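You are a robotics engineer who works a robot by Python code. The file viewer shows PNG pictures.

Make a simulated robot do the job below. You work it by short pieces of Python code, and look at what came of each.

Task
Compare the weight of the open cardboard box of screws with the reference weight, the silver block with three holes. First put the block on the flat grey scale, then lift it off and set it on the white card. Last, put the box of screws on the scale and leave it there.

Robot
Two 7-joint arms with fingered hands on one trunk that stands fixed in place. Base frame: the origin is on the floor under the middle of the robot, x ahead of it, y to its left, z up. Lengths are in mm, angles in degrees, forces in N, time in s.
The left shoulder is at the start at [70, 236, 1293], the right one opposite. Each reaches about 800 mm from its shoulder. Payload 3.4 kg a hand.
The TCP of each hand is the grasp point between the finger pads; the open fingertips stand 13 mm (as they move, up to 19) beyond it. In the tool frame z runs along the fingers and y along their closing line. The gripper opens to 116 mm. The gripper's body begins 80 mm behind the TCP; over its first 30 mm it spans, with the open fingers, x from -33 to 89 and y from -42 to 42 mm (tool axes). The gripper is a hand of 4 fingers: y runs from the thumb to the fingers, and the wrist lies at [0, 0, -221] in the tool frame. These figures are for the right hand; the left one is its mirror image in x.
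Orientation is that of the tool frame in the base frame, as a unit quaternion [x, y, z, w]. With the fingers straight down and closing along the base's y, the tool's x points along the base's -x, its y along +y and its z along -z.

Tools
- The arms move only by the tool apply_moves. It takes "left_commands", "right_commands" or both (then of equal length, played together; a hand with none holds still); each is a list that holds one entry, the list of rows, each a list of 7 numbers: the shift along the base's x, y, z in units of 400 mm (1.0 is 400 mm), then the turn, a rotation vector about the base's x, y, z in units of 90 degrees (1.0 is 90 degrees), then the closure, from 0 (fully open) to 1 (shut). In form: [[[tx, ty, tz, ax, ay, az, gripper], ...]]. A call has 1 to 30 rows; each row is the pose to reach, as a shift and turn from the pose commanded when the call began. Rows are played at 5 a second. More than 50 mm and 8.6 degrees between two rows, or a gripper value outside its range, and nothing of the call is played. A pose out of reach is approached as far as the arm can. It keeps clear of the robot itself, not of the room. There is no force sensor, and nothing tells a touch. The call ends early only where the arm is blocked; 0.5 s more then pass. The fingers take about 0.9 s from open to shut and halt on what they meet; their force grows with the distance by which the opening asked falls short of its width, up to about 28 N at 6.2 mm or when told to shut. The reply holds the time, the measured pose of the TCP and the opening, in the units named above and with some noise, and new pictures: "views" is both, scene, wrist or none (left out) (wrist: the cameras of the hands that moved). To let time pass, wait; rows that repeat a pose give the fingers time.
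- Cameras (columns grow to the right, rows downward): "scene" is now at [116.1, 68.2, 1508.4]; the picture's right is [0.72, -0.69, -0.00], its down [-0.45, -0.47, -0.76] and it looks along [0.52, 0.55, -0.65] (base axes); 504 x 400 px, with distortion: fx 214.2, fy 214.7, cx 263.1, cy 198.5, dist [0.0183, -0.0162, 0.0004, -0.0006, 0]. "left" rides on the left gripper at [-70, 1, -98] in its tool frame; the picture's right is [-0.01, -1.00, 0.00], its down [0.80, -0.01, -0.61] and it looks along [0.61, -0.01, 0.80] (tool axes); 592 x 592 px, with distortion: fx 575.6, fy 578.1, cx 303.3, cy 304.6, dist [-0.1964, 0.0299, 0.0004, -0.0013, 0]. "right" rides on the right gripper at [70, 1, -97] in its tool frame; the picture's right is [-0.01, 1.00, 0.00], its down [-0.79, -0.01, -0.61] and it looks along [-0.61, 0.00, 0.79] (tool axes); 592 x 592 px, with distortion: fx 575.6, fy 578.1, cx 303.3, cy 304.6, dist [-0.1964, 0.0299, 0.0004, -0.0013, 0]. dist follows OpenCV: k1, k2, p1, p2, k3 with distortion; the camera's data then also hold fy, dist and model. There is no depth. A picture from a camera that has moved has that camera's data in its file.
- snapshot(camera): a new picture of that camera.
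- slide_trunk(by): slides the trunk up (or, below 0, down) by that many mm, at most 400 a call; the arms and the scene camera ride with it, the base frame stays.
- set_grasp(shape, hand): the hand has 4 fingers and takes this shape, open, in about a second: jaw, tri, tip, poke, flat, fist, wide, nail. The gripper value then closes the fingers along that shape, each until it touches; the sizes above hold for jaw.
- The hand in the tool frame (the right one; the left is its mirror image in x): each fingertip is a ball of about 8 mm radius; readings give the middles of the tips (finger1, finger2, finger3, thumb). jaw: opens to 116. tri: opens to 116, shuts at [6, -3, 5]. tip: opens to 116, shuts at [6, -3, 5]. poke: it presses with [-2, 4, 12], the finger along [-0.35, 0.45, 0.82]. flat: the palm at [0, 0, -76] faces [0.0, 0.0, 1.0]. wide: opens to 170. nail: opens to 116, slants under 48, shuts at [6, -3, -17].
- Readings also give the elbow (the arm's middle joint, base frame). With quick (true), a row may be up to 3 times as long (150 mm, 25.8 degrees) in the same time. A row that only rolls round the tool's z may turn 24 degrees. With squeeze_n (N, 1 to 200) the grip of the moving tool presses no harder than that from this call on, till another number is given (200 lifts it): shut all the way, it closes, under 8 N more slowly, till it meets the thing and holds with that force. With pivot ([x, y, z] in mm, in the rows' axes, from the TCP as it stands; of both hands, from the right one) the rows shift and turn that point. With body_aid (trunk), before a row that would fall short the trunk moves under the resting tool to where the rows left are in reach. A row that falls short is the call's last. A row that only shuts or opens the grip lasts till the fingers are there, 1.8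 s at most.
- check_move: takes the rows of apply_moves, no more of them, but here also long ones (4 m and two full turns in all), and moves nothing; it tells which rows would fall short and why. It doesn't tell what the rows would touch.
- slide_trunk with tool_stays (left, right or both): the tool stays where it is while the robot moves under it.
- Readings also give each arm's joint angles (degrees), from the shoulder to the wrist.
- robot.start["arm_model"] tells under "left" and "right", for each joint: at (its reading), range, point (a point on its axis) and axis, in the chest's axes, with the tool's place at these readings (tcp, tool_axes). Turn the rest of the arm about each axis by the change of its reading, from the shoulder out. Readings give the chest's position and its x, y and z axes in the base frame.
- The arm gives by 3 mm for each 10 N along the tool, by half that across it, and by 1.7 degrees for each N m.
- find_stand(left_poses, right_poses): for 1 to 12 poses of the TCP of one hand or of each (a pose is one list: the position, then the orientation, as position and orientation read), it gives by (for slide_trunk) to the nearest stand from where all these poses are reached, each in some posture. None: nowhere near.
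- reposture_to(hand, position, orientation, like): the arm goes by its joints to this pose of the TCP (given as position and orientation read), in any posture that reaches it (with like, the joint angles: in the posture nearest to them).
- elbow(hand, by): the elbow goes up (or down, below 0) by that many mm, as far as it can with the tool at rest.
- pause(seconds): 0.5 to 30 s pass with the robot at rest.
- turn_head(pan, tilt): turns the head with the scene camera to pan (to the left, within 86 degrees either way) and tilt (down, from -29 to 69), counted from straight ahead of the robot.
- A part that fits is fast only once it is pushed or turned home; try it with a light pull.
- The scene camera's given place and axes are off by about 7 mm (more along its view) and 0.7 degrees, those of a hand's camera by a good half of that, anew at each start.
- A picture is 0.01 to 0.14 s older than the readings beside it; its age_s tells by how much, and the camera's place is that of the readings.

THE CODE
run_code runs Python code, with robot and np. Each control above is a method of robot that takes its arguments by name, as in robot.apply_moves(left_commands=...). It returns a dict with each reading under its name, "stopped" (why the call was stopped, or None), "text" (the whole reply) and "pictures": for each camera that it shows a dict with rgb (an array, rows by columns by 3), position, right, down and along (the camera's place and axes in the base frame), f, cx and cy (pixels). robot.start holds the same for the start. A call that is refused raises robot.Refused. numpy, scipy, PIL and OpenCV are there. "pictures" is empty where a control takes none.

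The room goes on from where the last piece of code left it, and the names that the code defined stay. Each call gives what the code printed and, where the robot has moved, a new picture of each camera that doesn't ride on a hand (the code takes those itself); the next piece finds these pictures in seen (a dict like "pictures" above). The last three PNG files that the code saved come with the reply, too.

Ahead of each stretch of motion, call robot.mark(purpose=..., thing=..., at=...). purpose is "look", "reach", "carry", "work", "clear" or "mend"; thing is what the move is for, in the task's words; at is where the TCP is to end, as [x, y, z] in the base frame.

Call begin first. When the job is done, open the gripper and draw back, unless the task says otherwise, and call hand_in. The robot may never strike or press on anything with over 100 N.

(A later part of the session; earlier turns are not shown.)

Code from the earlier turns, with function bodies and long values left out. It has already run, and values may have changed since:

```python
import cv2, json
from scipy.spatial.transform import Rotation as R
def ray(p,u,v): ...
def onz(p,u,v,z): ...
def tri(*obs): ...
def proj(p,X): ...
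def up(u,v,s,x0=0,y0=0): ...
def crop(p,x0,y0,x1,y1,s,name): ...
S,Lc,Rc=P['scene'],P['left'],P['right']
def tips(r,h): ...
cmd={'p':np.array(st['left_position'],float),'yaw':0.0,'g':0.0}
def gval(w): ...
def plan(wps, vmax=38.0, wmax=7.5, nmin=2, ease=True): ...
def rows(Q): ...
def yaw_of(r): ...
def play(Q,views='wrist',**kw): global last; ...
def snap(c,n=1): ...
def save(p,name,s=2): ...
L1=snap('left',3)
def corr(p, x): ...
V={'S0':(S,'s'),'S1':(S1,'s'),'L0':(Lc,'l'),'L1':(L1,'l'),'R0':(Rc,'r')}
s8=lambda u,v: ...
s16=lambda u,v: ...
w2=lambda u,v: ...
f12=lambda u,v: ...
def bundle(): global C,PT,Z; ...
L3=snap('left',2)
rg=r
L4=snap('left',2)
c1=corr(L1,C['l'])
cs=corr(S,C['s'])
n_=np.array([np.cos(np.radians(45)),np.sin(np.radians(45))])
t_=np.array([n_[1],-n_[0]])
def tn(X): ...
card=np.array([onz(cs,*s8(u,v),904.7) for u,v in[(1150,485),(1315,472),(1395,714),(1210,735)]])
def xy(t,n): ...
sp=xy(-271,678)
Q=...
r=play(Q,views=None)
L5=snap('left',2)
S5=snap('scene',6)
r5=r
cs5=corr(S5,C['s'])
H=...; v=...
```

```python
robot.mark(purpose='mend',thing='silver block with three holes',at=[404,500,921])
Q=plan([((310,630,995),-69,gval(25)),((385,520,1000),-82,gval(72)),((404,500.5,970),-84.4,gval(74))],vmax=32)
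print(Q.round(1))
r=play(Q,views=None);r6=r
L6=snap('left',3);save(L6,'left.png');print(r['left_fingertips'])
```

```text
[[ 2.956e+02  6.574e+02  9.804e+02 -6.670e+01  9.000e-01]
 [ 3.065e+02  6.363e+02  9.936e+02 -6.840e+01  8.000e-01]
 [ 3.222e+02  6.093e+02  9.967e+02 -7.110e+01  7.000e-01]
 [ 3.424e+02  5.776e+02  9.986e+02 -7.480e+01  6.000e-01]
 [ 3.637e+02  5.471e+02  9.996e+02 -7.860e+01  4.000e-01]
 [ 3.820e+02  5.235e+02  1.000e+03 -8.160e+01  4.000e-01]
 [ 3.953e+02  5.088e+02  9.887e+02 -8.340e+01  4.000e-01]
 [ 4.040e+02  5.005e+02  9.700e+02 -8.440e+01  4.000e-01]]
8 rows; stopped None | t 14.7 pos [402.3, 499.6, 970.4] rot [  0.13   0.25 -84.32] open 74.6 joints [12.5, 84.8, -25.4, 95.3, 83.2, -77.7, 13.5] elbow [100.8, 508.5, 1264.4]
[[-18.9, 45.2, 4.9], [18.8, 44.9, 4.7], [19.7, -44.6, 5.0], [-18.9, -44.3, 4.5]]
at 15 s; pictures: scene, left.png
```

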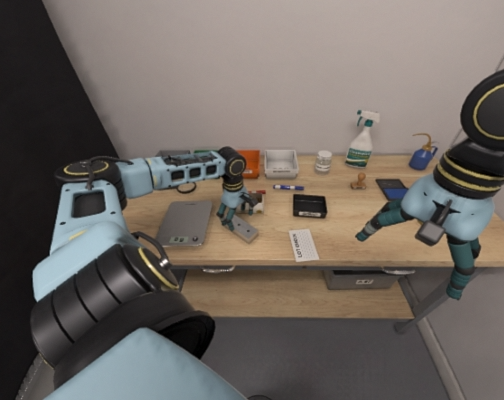

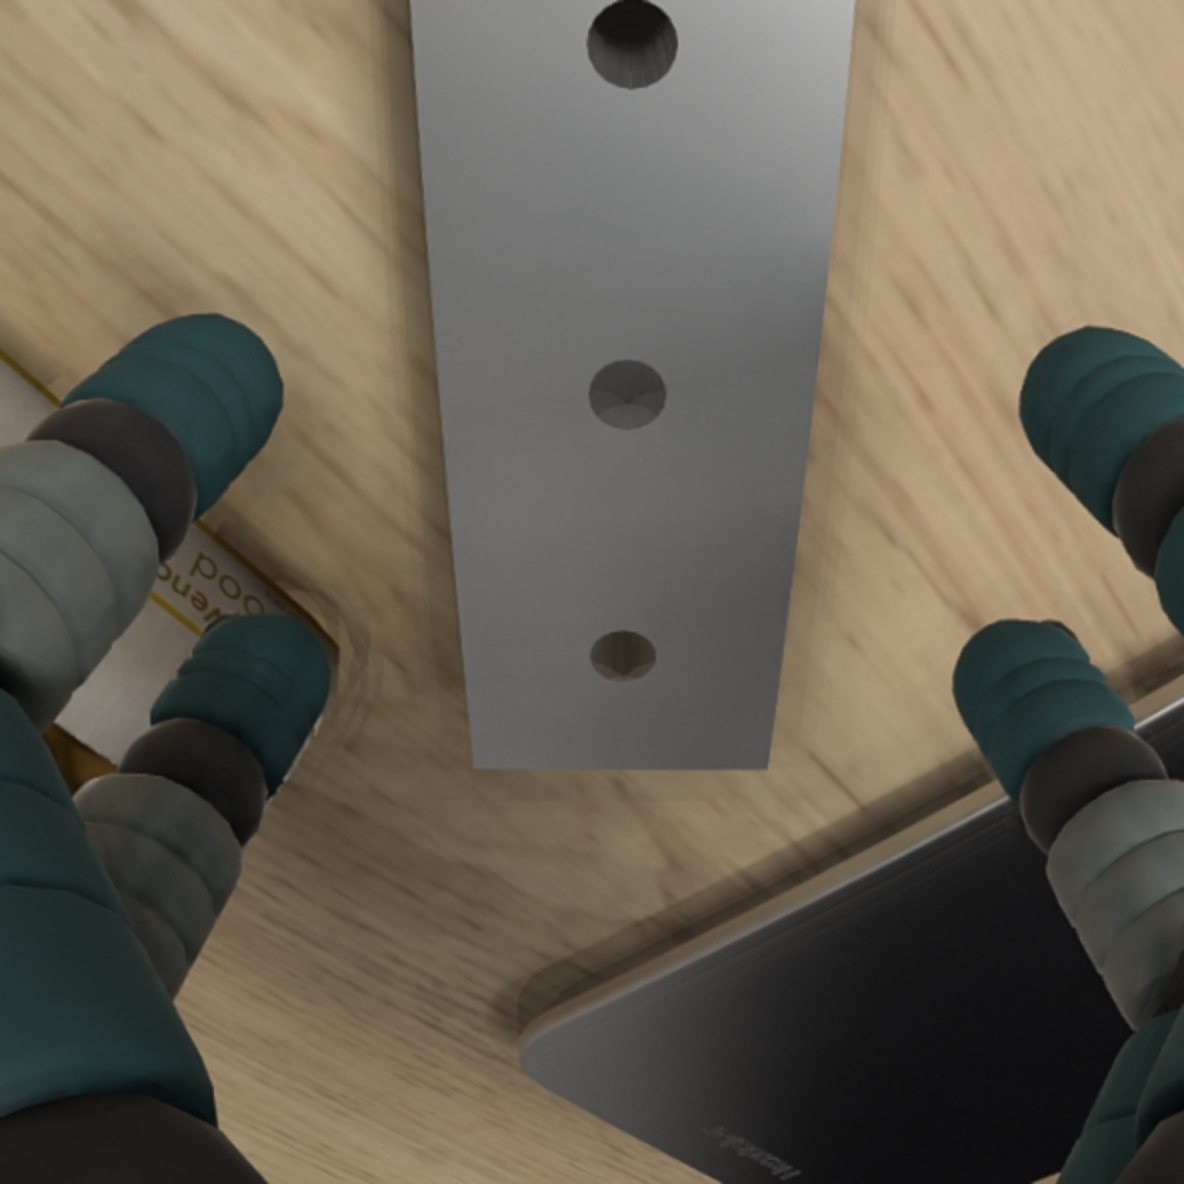

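```python
c6=corr(L6,C['l'])
H=np.array([onz(c6,*w2(*uv),934.2) for uv in[(623,656),(627.5,394.5),(632.5,43)]]);v=H[2]-H[0]
print(H.round(1),np.degrees(np.arctan2(v[1],v[0])),np.linalg.norm(v))
E=np.array([onz(c6,*w2(*uv),934.2) for uv in[(473,768),(768,769)]]);print(E.round(1),np.linalg.norm(E[0]-E[1]))
def totool(r,X): return R.from_quat(r['left_orientation']).inv().apply(np.array(X)-np.array(r['left_position']))
print(totool(r6,H).round(1))
for X in tips(r6,'left'): print(((proj(c6,X)[0]+.5)*2-.5).round())
print('first grasp: block in tool',totool(rg,PT['h2']).round(1))
```

```text
[[399.1 544.8 934.2]
 [403.7 500.4 934.2]
 [408.2 456.2 934.2]] -84.15336275515304 89.07135921605975
[[421.3 572.2 934.2]
 [372.  567.  934.2]] 49.60652218682249
[[ 45.2   1.4  36.4]
 [  0.5   1.5  36.2]
 [-43.9   1.6  36. ]]
[201. 368.]
[264. 655.]
[1005.  666.]
[1081.  381.]
first grasp: block in tool [  1.8   1.  -10.4]
at 15 s; pictures: none, as the robot has not moved
```

```python
robot.mark(purpose='mend',thing='silver block with three holes',at=[405,500.5,921])
r=play(plan([((405.8,501.2,921),-84.2,gval(66))],vmax=14),views=None);r7=r;print(r['left_fingertips'])
L7=snap('left',2);save(L7,'c1.png')
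if abs(r['left_position'][2]-921)<2.5 and r['stopped'] is None:
    r=play([[*cmd['p'],cmd['yaw'],1.0]],views=None);print(r['left_fingertips']);r8=r
    L8=snap('left',2);save(L8,'left.png')
```

```text
4 rows; stopped None | t 16.0 pos [403.7, 497.7, 921.0] rot [  0.13   0.25 -84.32] open 65.6 joints [11.7, 78.3, -27.9, 91.0, 77.5, -74.6, 12.3] elbow [107.7, 501.7, 1229.4]
[[-19.5, 40.8, 4.3], [19.4, 40.8, 5.0], [18.8, -40.8, 5.0], [-18.1, -41.0, 5.3]]
1 rows; stopped None | t 17.4 pos [403.8, 497.8, 920.6] rot [  0.25   0.13 -84.32] open 44.3 joints [11.6, 78.4, -27.9, 91.0, 77.5, -74.4, 12.4] elbow [108.4, 499.9, 1231.2]
[[-18.6, 31.5, 3.3], [18.9, 30.7, 5.5], [18.8, -28.8, 4.5], [-19.1, -27.6, 4.0]]
at 17 s; pictures: scene, c1.png, left.png
```

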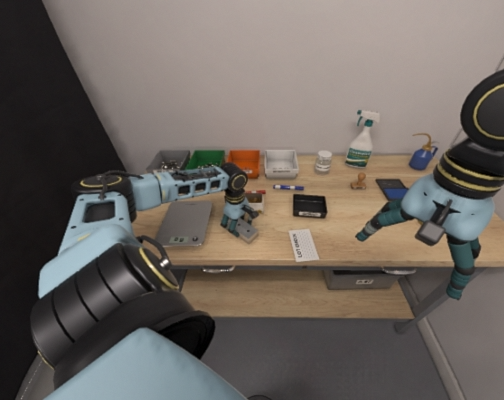

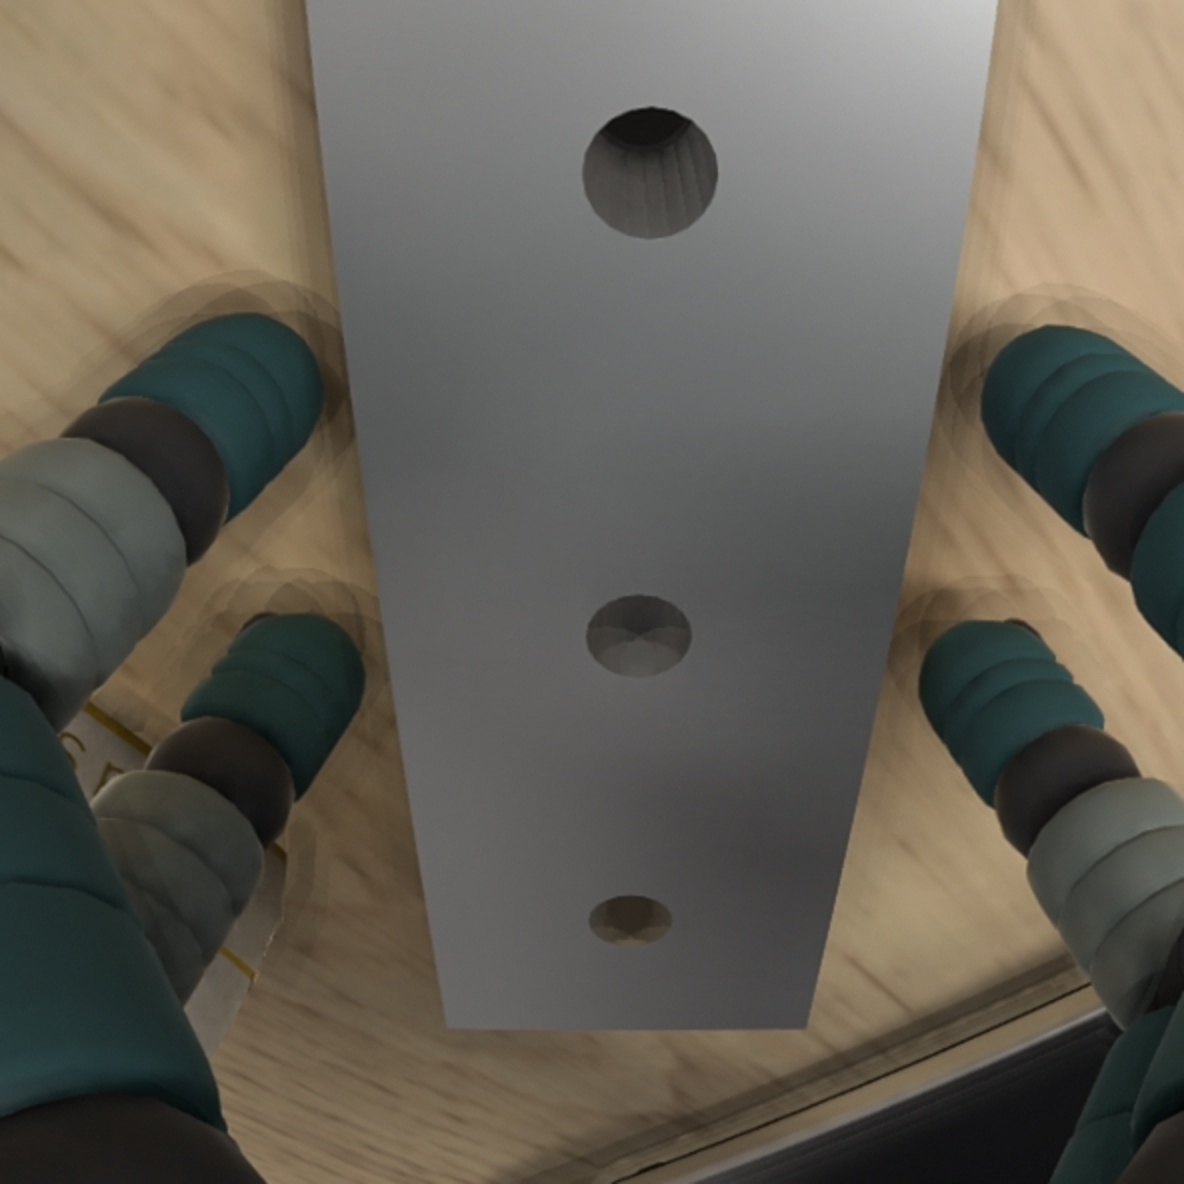

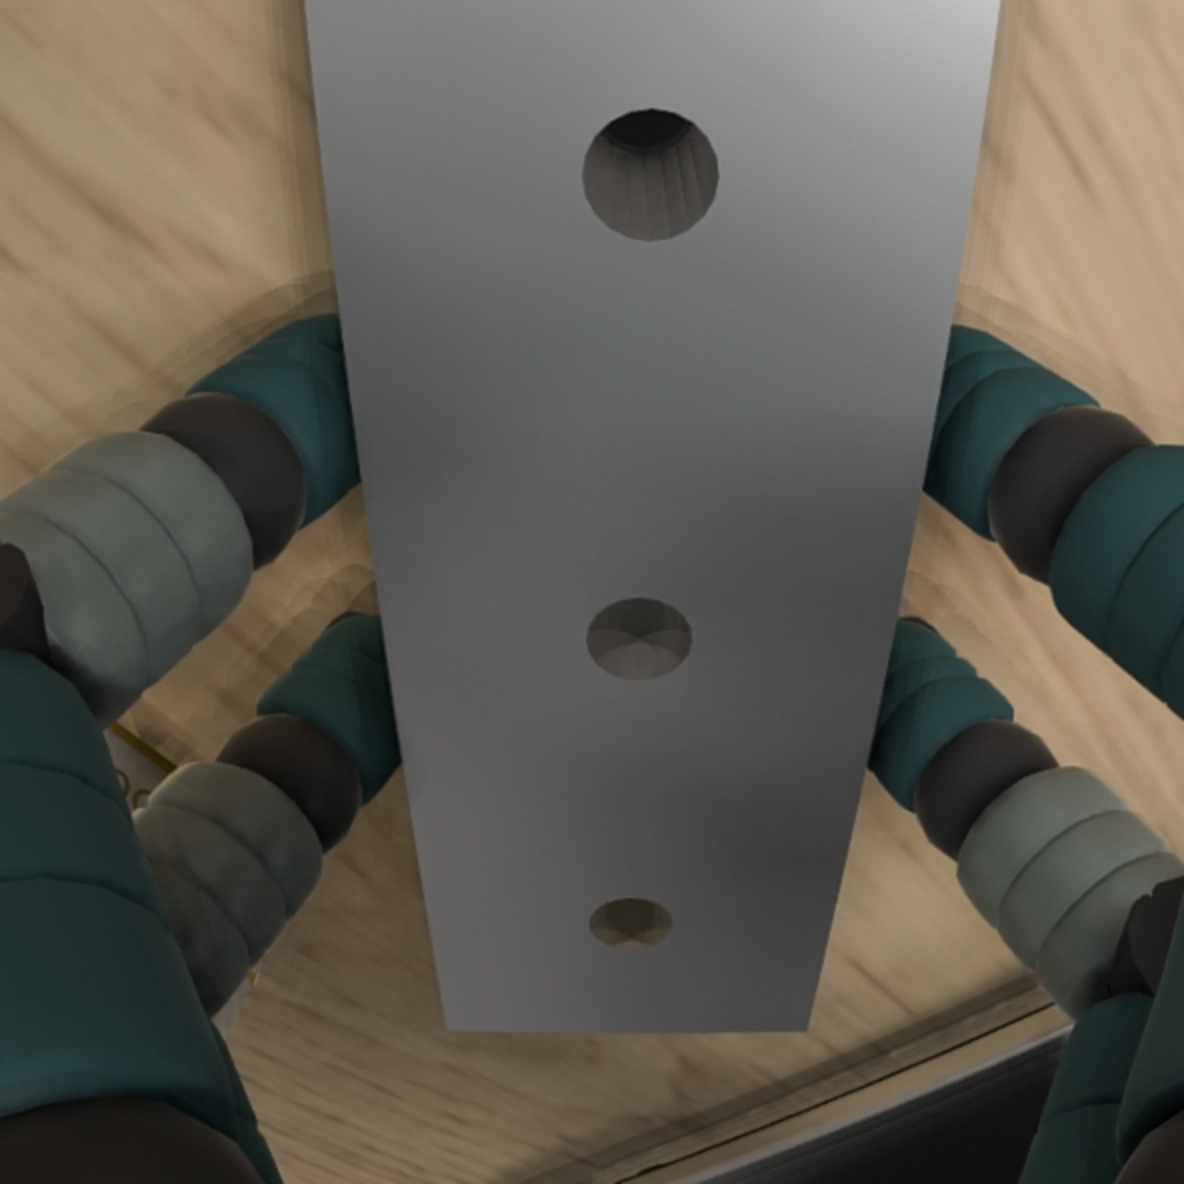

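```python
def holes(p):
    # edges of the block in the hand picture: far end row and width
    g=cv2.cvtColor(p['rgb'],cv2.COLOR_RGB2LAB).astype(float)
    return g
robot.mark(purpose='carry',thing='silver block with three holes',at=[405,500.5,933])
r=play(plan([((405.8,501.2,934),-84.2,1)],vmax=3.5),views=None);r9=r;print(r['left_fingertips'])
L9=snap('left',1);save(L9,'left.png')
L9b=snap('left',1);L9c=snap('left',1);save(L9c,'c1.png')
print(L9['position'],L9c['position'],L8['position'])
```

```text
4 rows; stopped None | t 18.7 pos [404.6, 498.5, 933.1] rot [  0.     0.25 -84.25] open 44.3 joints [11.9, 79.8, -27.2, 92.2, 78.8, -75.5, 12.8] elbow [109.9, 501.0, 1239.1]
[[-18.6, 31.5, 3.3], [18.9, 30.7, 5.5], [18.8, -28.8, 4.5], [-19.1, -27.6, 4.0]]
[ 411.1  431.5 1031.4] [ 411.1  431.5 1031.4] [ 411.2  431.2 1018.6]
at 19 s; pictures: scene, left.png, c1.png
```

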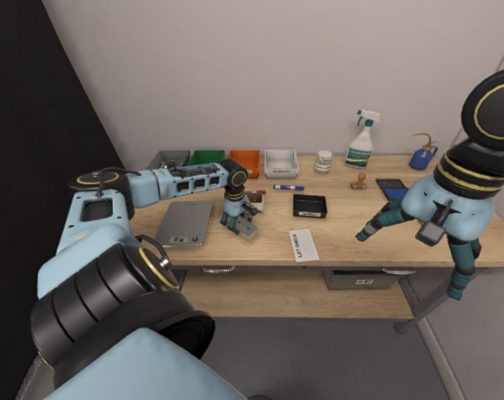

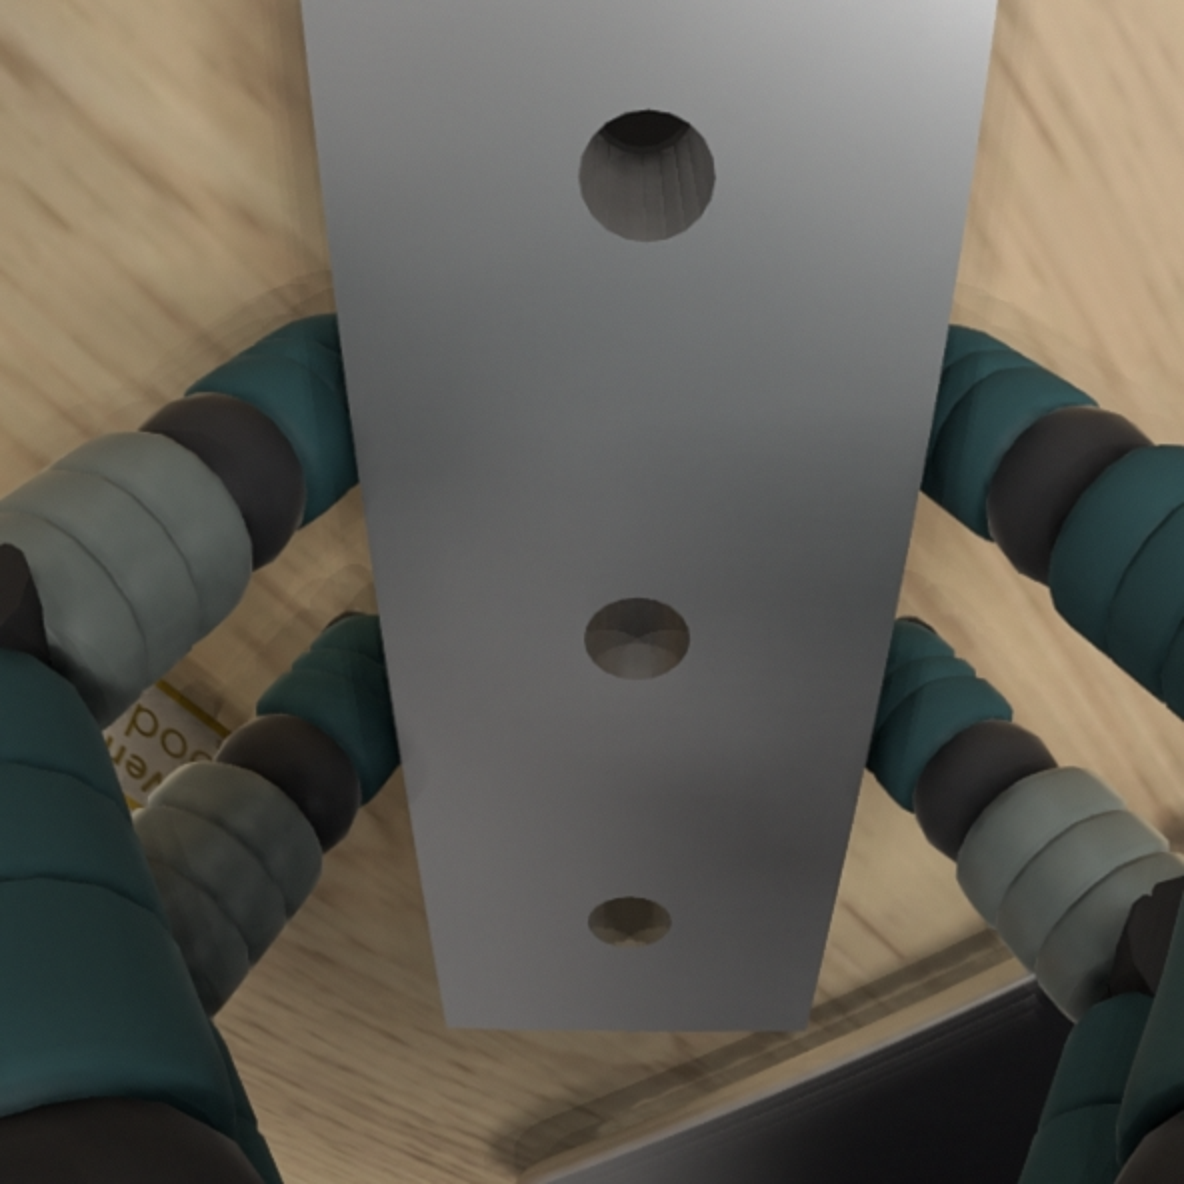

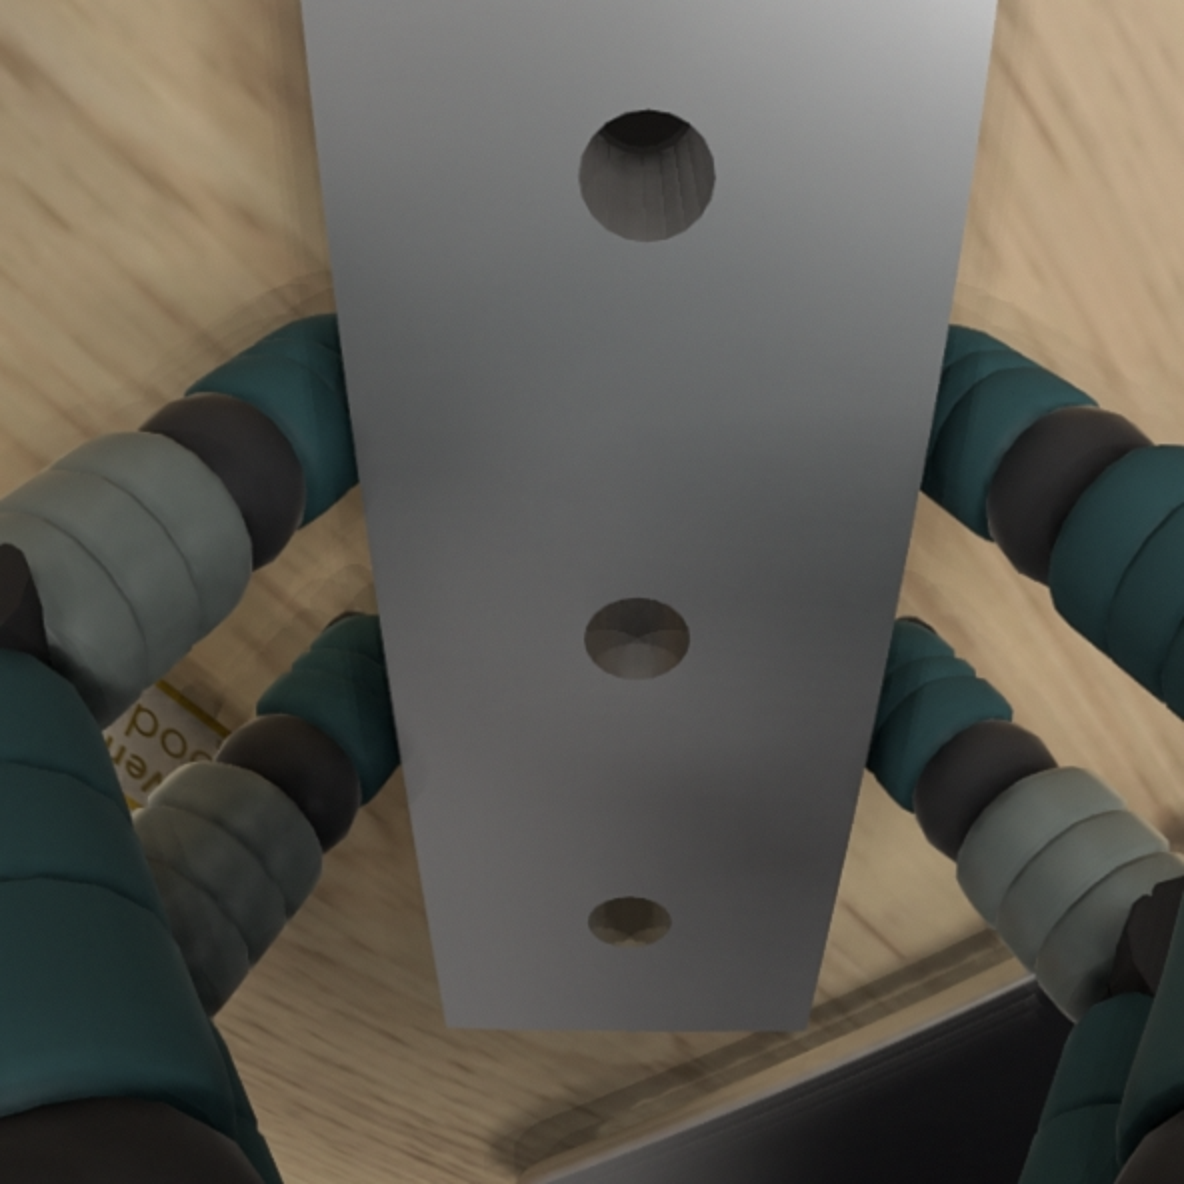

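```python
robot.mark(purpose='carry',thing='silver block with three holes',at=[sp[0],sp[1],940])
Q=plan([((403,505,950),-84.2,1),((385,531,962),-84.2,1),((305,647,962),-84.2,1),((sp[0]+1,sp[1]+1,954),-84.2,1)],vmax=12)
print(Q[:,:3].round(0).tolist())
r=play(Q,views=None);r10=r;print(r['left_fingertips'])
L10=snap('left',2);save(L10,'left.png');S10=snap('scene',6);crop(S10,145,170,335,275,8,'c1.png')
```

```text
[[405.0, 502.0, 942.0], [403.0, 504.0, 949.0], [400.0, 509.0, 954.0], [394.0, 518.0, 959.0], [386.0, 529.0, 962.0], [379.0, 540.0, 962.0], [371.0, 551.0, 962.0], [363.0, 562.0, 962.0], [355.0, 574.0, 962.0], [346.0, 586.0, 962.0], [338.0, 599.0, 962.0], [330.0, 610.0, 962.0], [322.0, 622.0, 962.0], [315.0, 633.0, 962.0], [308.0, 643.0, 962.0], [302.0, 652.0, 962.0], [297.0, 660.0, 959.0], [292.0, 667.0, 956.0], [289.0, 672.0, 954.0]]
19 rows; stopped None | t 23.7 pos [287.2, 669.4, 956.0] rot [  0.     0.13 -84.57] open 44.2 joints [10.2, 104.1, -52.6, 75.1, 118.7, -55.2, -26.2] elbow [80.6, 505.5, 1342.5]
[[-18.6, 31.5, 3.3], [18.4, 31.8, 4.5], [18.8, -28.8, 4.5], [-19.1, -27.6, 4.0]]
at 24 s; pictures: scene, left.png, c1.png
```

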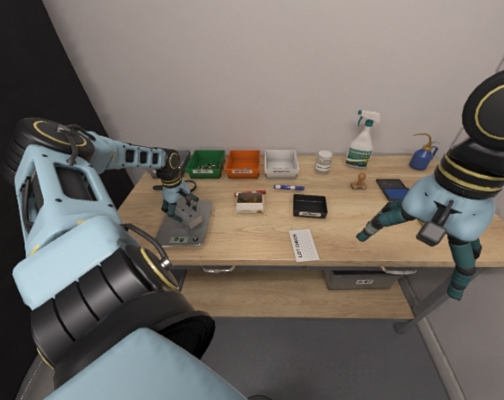

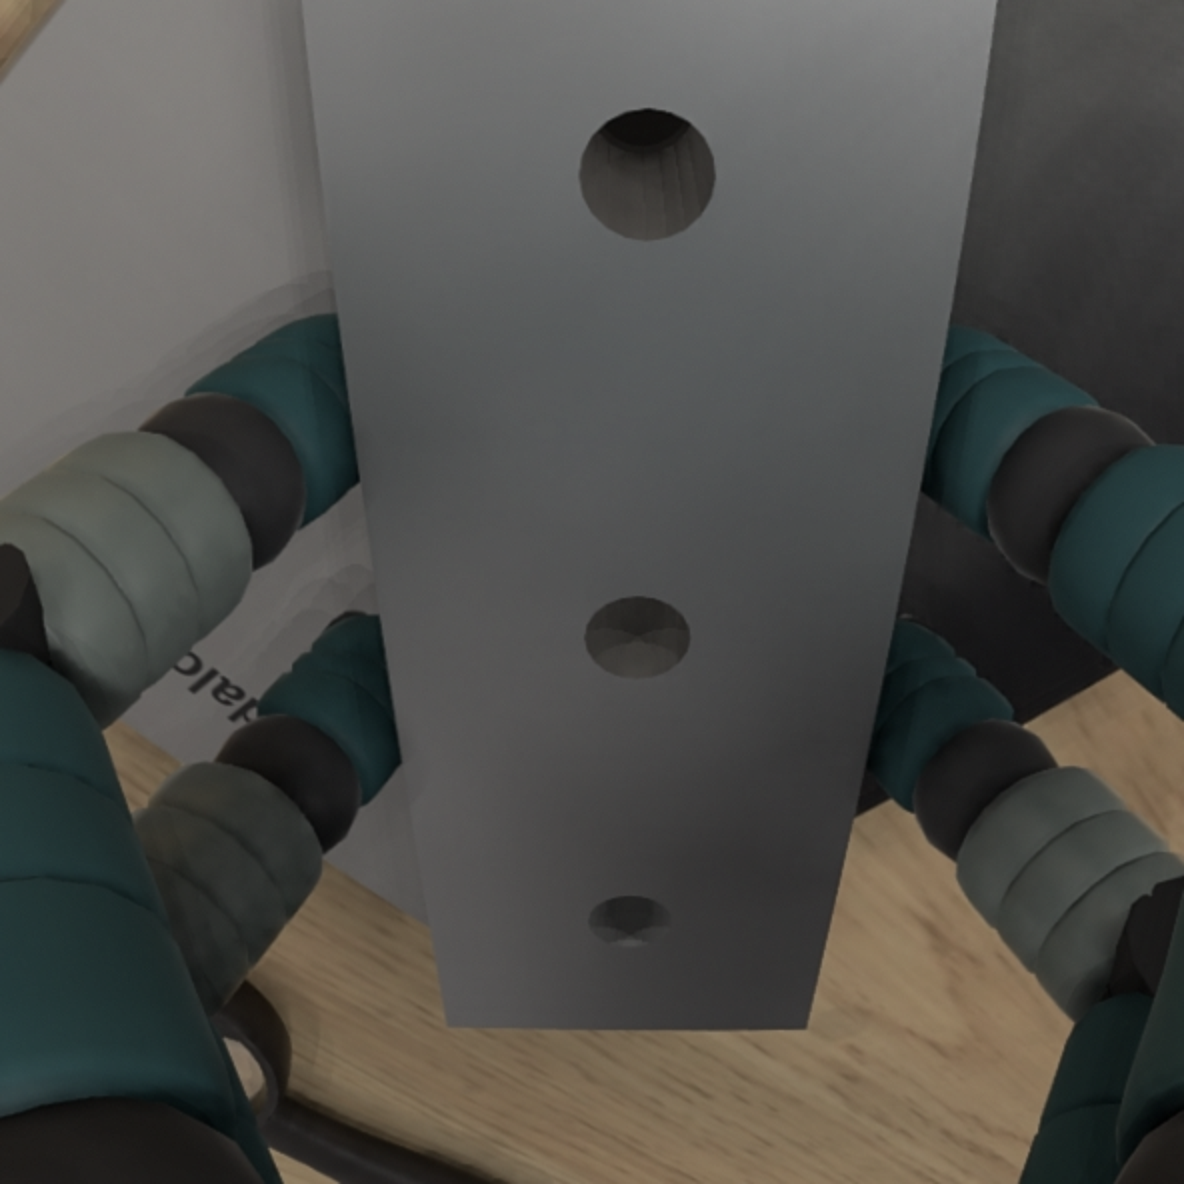

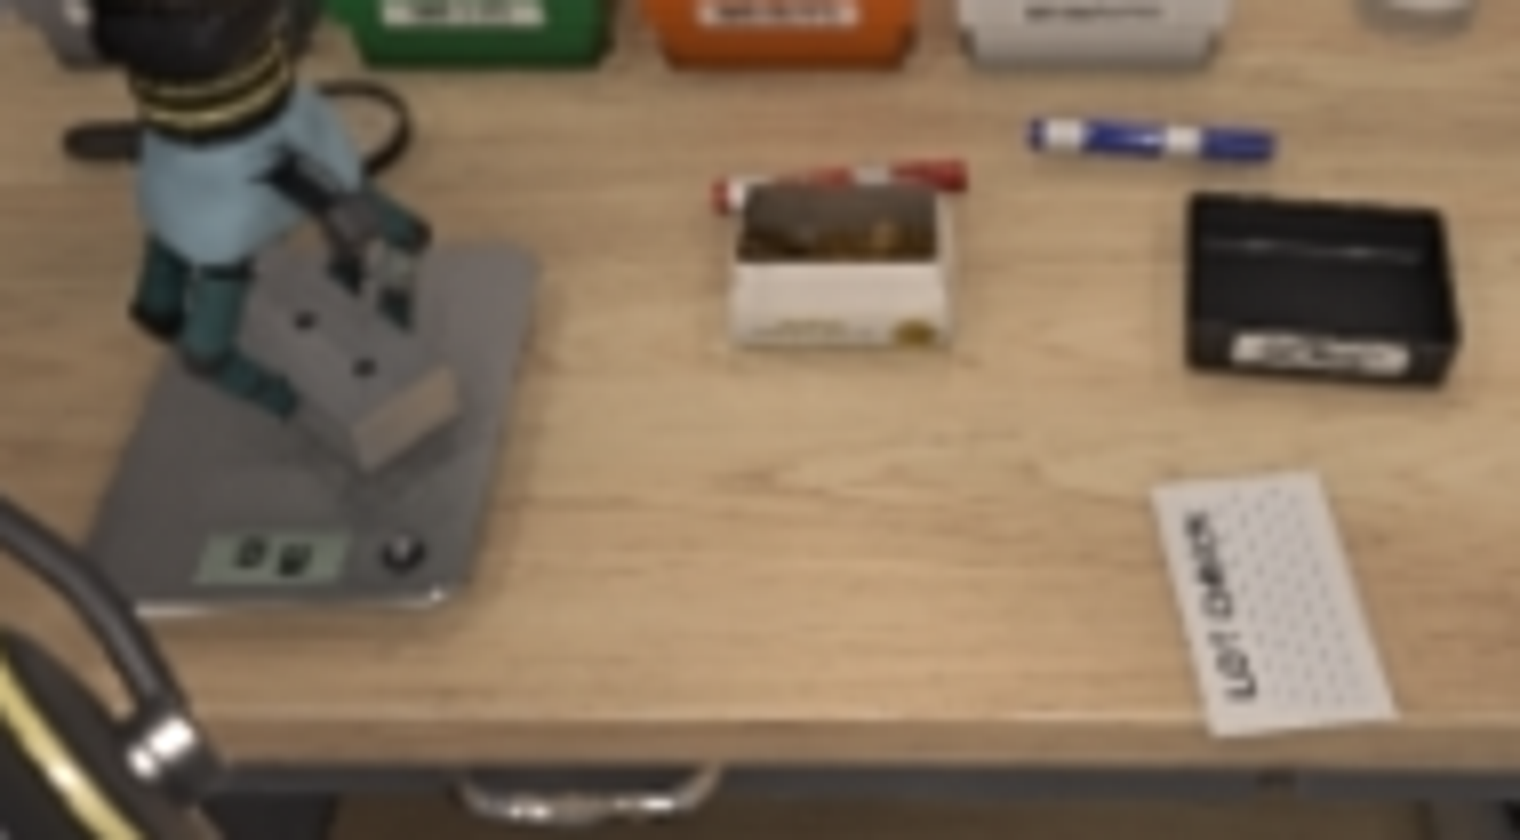

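```python
robot.mark(purpose='carry',thing='silver block with three holes',at=[sp[0],sp[1],939])
r=play(plan([((sp[0]+1,sp[1]+1,938),-84.2,1)],vmax=4.5),views=None);r11=r;print(r['left_fingertips'])
L11=snap('left',2);save(L11,'left.png');S11=snap('scene',6);crop(S11,150,185,225,255,16,'c1.png')
```

```text
4 rows; stopped None | t 24.8 pos [286.8, 669.8, 939.4] rot [  0.     0.13 -84.57] open 44.3 joints [9.7, 101.7, -52.5, 73.5, 117.4, -54.4, -26.2] elbow [82.4, 508.0, 1329.5]
[[-18.6, 31.5, 3.3], [18.4, 31.8, 4.5], [18.8, -28.8, 4.5], [-19.1, -27.6, 4.0]]
at 25 s; pictures: scene, left.png, c1.png
```

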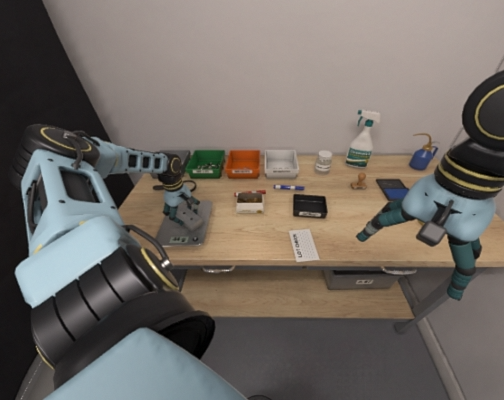

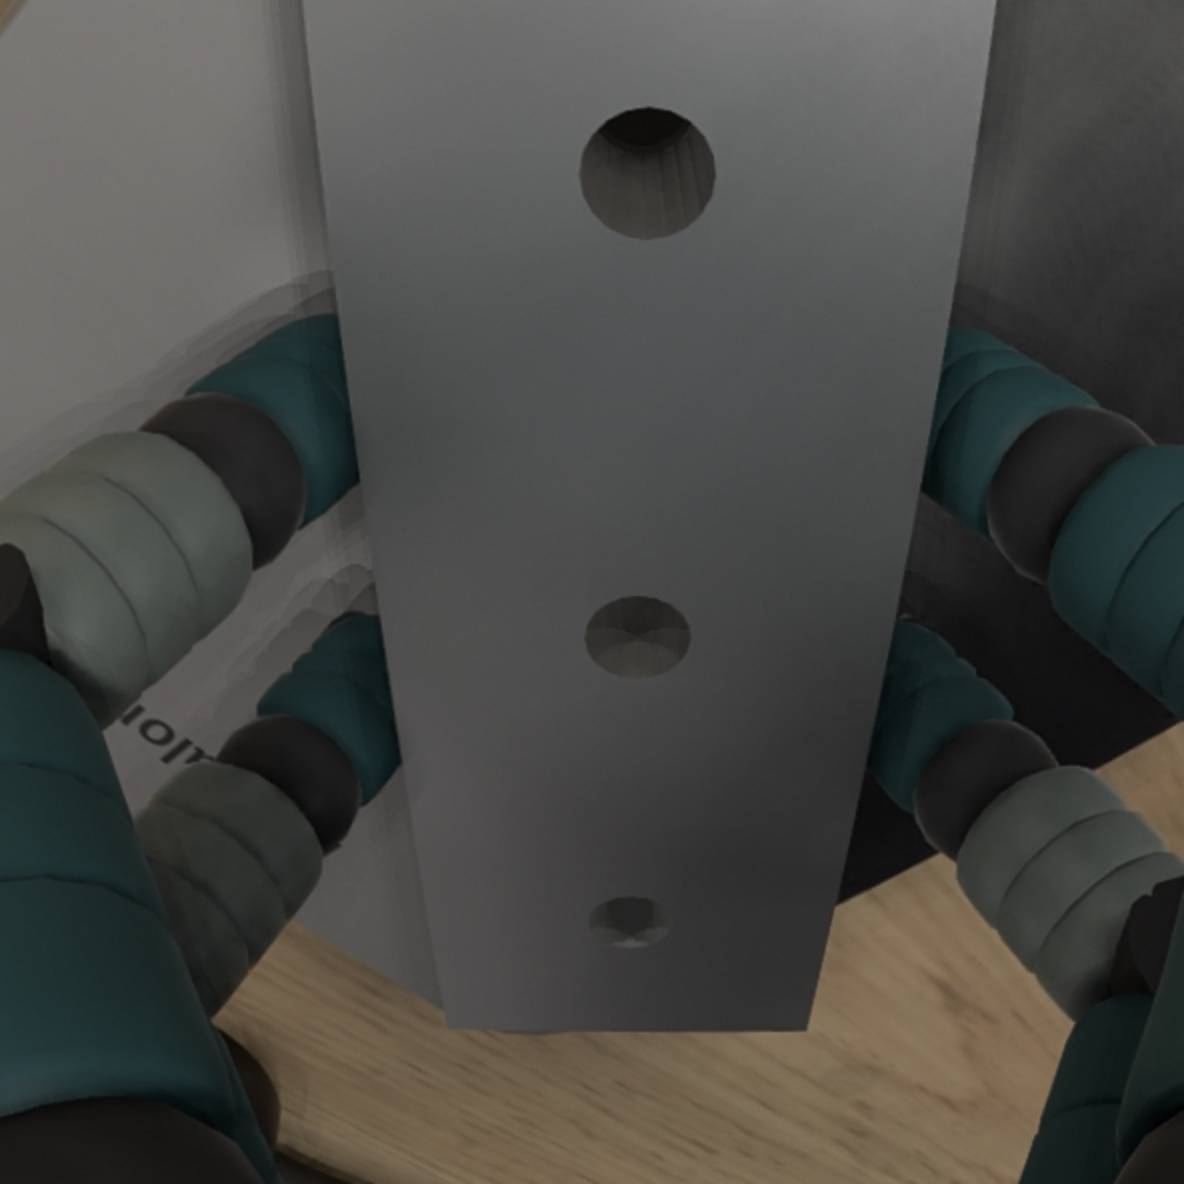

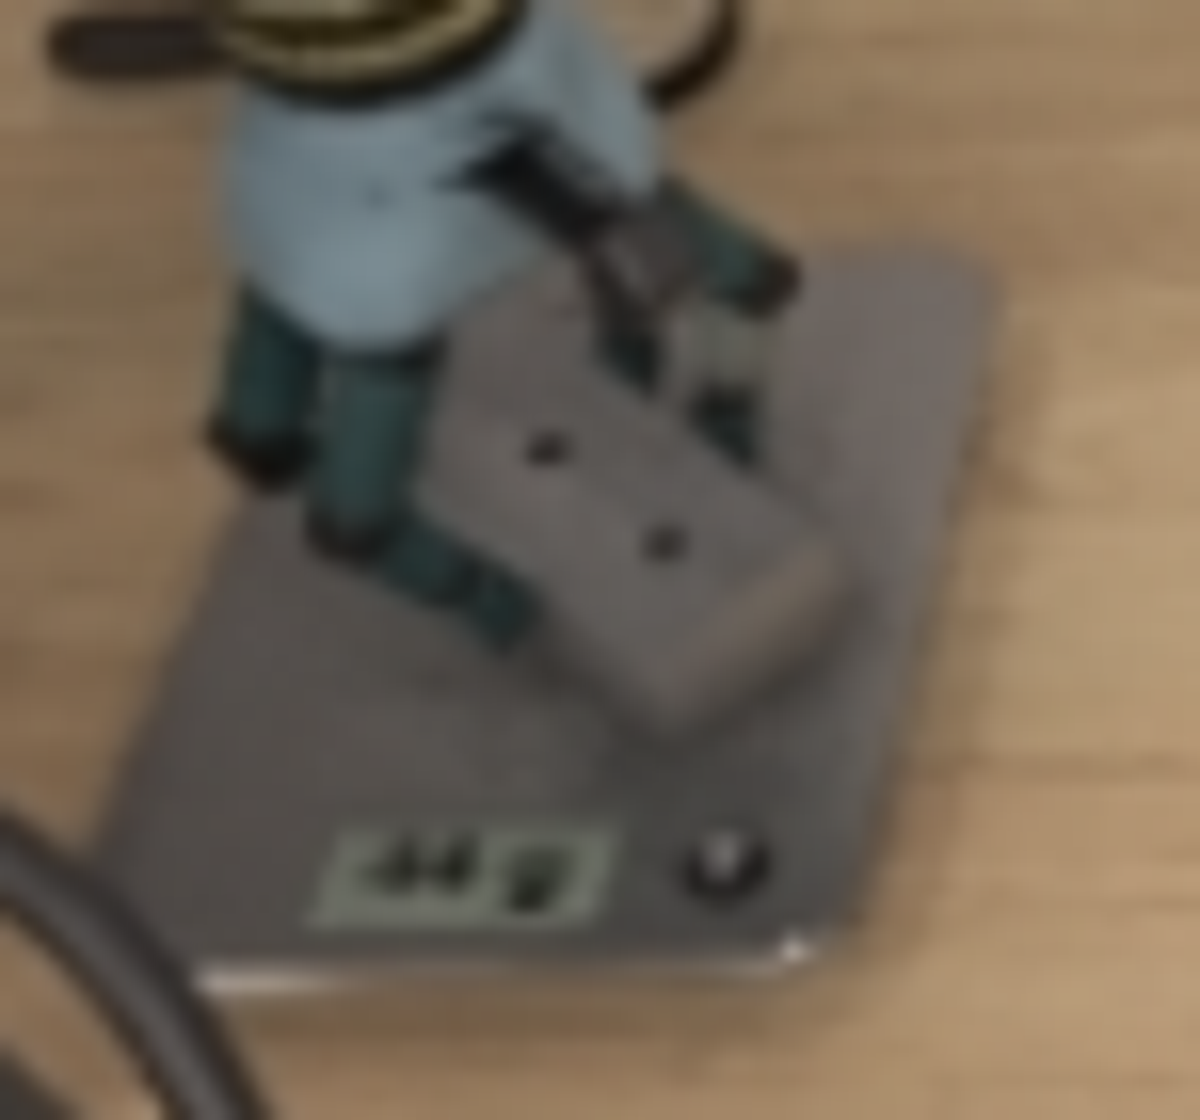

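```python
robot.mark(purpose='clear',thing='silver block with three holes',at=[sp[0],sp[1],978])
p=cmd['p'].copy();y=cmd['yaw']
Q=[[p[0],p[1],936.5,y,1],[p[0],p[1],936.5,y,gval(60)],[p[0],p[1],936.5,y,gval(76)],[p[0],p[1],938,y,gval(76)],[p[0],p[1],948,y,gval(76)],[p[0],p[1],965,y,gval(76)],[p[0],p[1],978,y,gval(76)]]
r=play(Q[:3],views=None)
r=play(Q[3:],views=None);r12=r
robot.pause(seconds=1.5)
L12=snap('left',2);save(L12,'left.png');S12=snap('scene',12);crop(S12,150,185,225,255,16,'c1.png');crop(S12,166,232,200,248,40,'c2.png')
```

```text
3 rows; stopped None | t 26.4 pos [287.2, 668.9, 938.3] rot [  0.13   0.13 -84.57] open 74.1 joints [9.6, 101.2, -52.4, 73.1, 117.2, -54.3, -26.2] elbow [82.6, 507.3, 1329.6]
4 rows; stopped None | t 27.8 pos [287.3, 669.6, 978.8] rot [  0.13   0.13 -84.57] open 74.2 joints [8.6, 108.1, -51.2, 76.7, 122.0, -56.4, -27.2] elbow [78.5, 505.1, 1356.7]
at 29 s; pictures: scene, left.png, c1.png, c2.png
```

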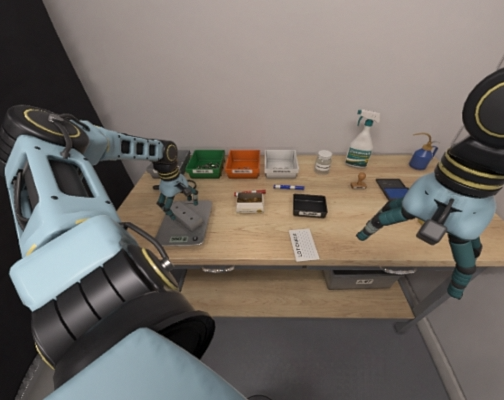

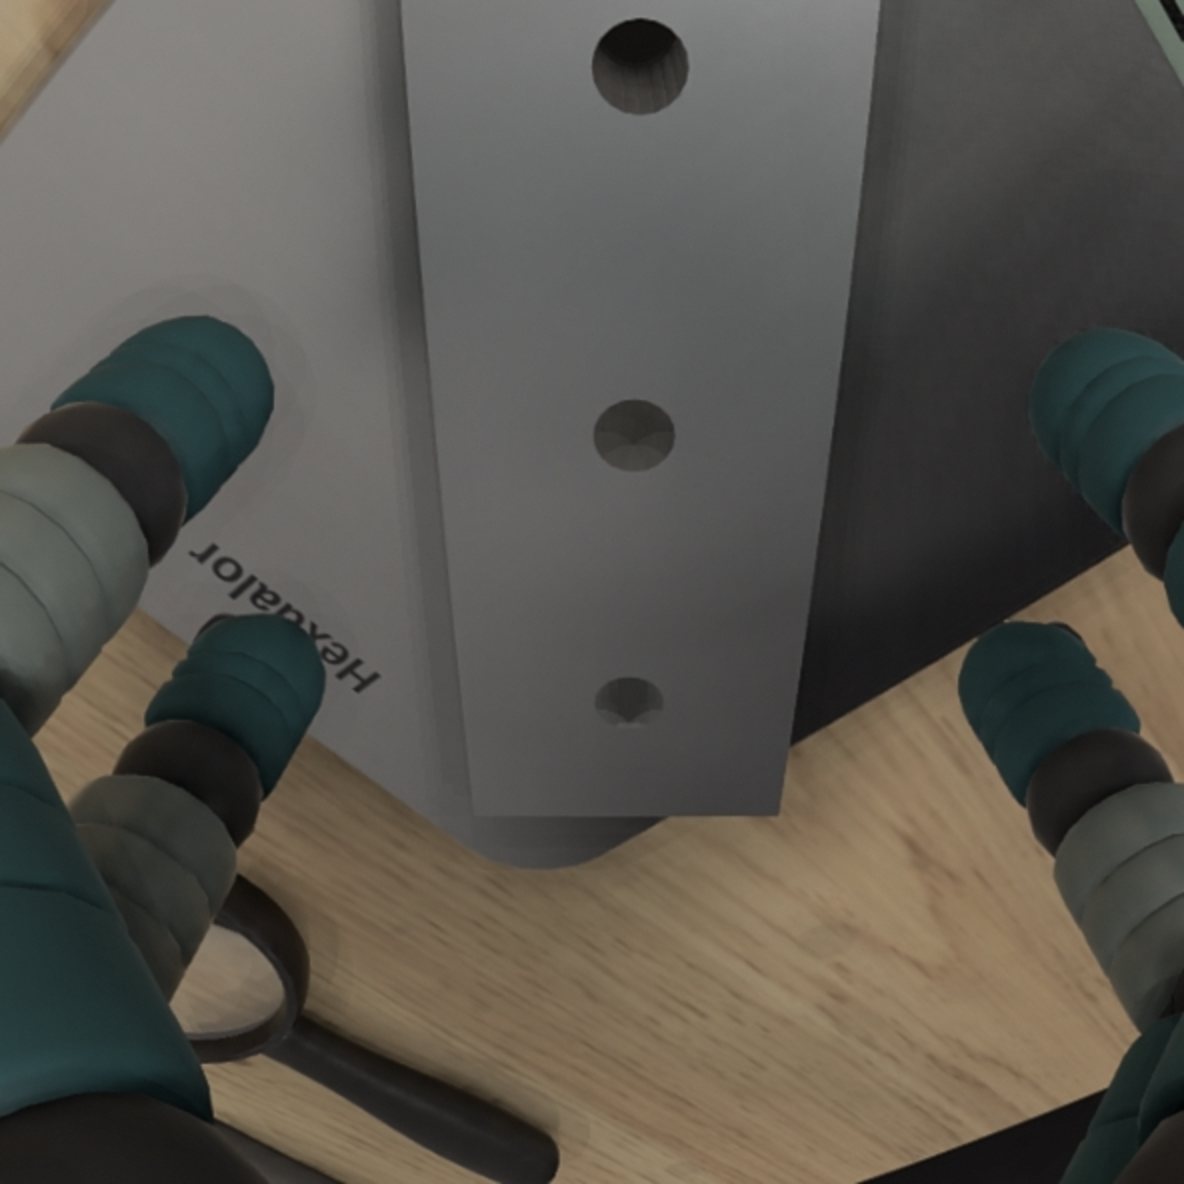

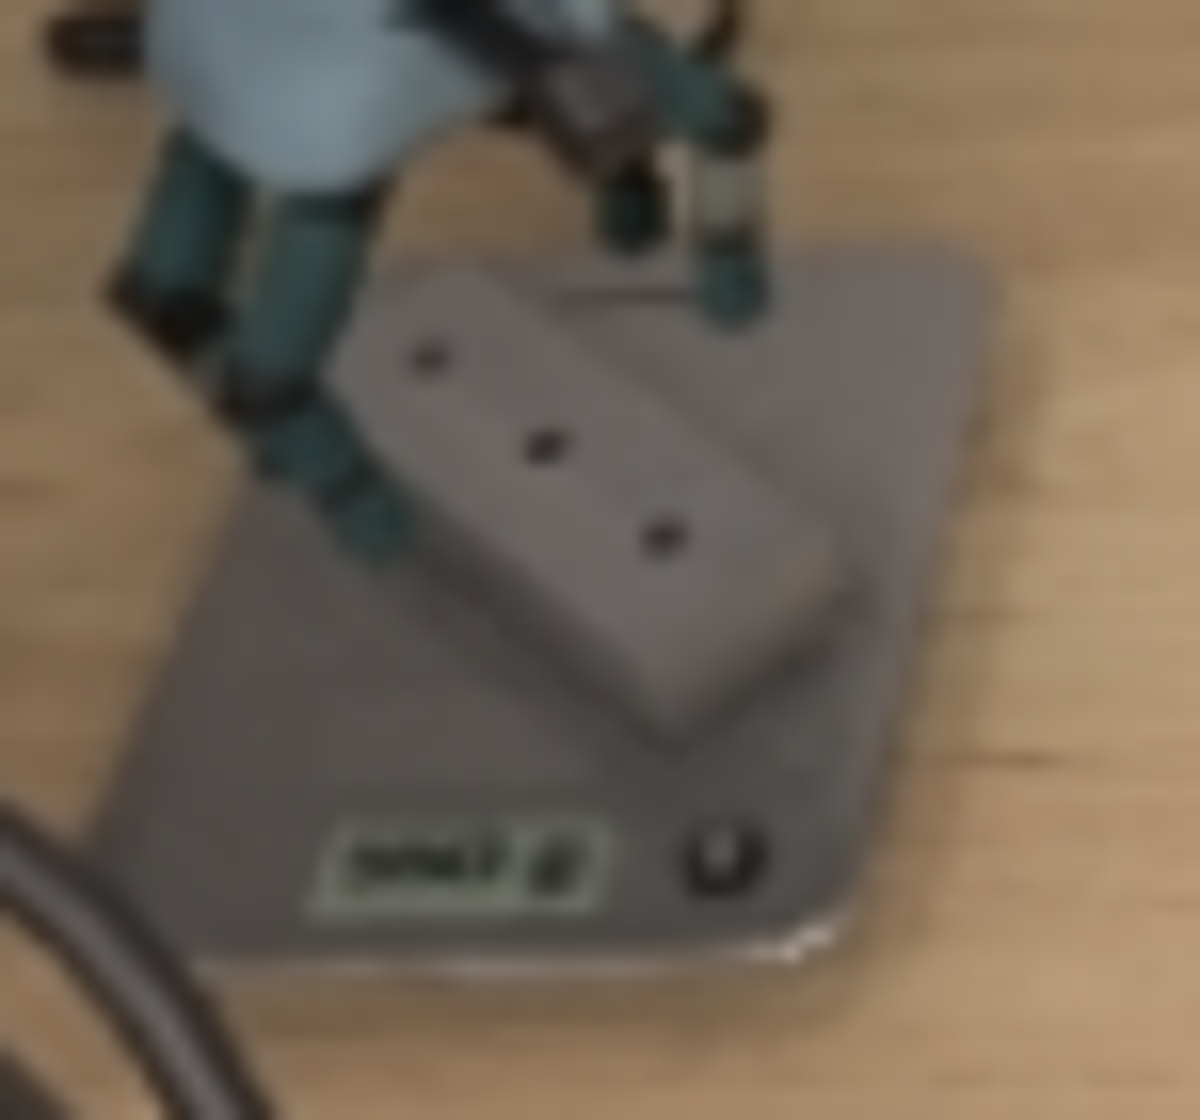

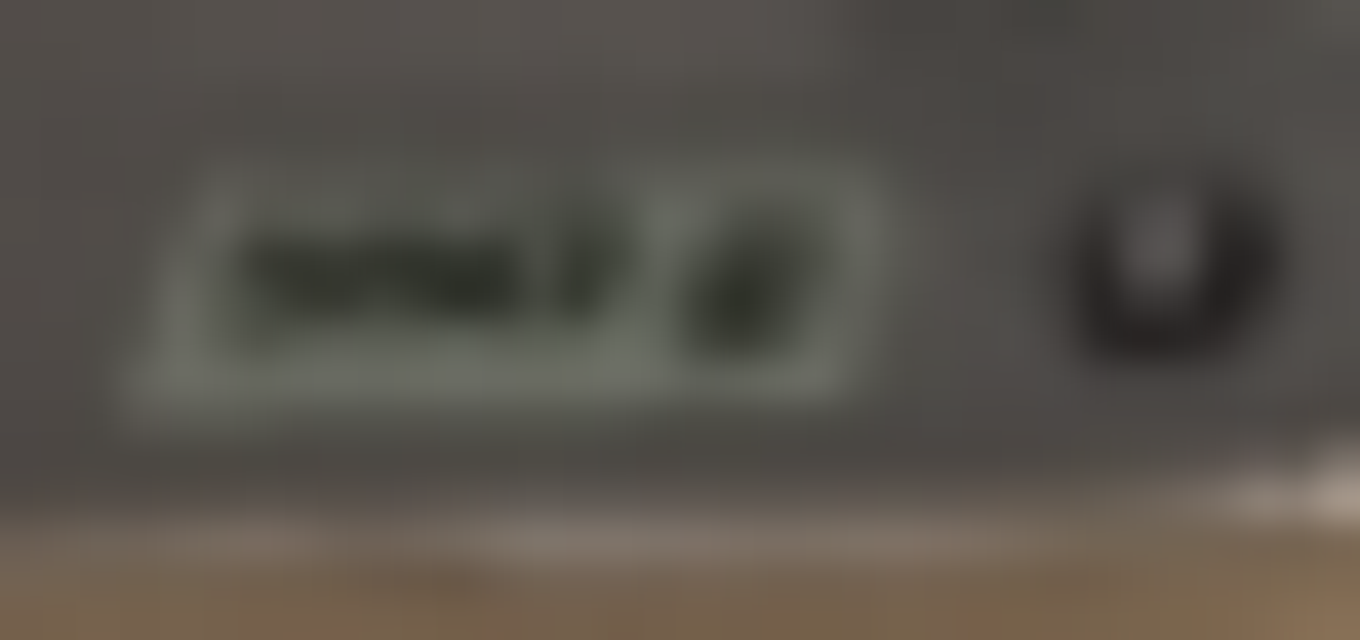

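```python
c12=corr(L12,C['l'])
H=np.array([onz(c12,*w2(*uv),953) for uv in[(629,702),(634.5,435.5),(640.5,66)]]);v=H[2]-H[0]
print(H.round(1),np.degrees(np.arctan2(v[1],v[0])),np.linalg.norm(v),totool(r12,H).round(1))
robot.mark(purpose='reach',thing='silver block with three holes',at=[288,672,939])
p=cmd['p'].copy()
r=play(plan([((p[0]+0.8,p[1]+2,937),-84.2,gval(66))],vmax=14),views=None);r13=r;print(r['left_fingertips'])
if abs(r['left_position'][2]-939)<2.5 and r['stopped'] is None:
    r=play([[*cmd['p'],cmd['yaw'],1.0]],views=None);print(r['left_fingertips']);r14=r
L14=snap('left',2);save(L14,'left.png')
```

```text
[[281.7 715.7 953. ]
 [286.4 671.6 953. ]
 [291.  627.7 953. ]] -84.00625883223526 88.45363397592915 [[ 46.4  -1.2  25.9]
 [  2.   -0.8  25.8]
 [-42.1  -0.3  25.7]]
3 rows; stopped None | t 30.4 pos [288.0, 670.6, 938.8] rot [ -0.13   0.   -84.32] open 64.4 joints [7.1, 101.6, -50.4, 72.3, 118.8, -54.7, -27.4] elbow [83.4, 508.4, 1328.6]
[[-19.4, 41.3, 5.1], [18.4, 40.2, 4.4], [19.6, -40.2, 5.2], [-19.1, -41.1, 5.2]]
1 rows; stopped None | t 32.2 pos [287.9, 670.5, 938.3] rot [  0.     0.   -84.32] open 43.7 joints [7.1, 101.6, -50.5, 72.4, 118.9, -54.4, -27.5] elbow [83.4, 508.4, 1328.6]
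[[-19.1, 31.2, 3.8], [19.2, 30.9, 5.2], [19.2, -28.2, 3.5], [-19.0, -28.5, 4.1]]
at 32 s; pictures: scene, left.png
```

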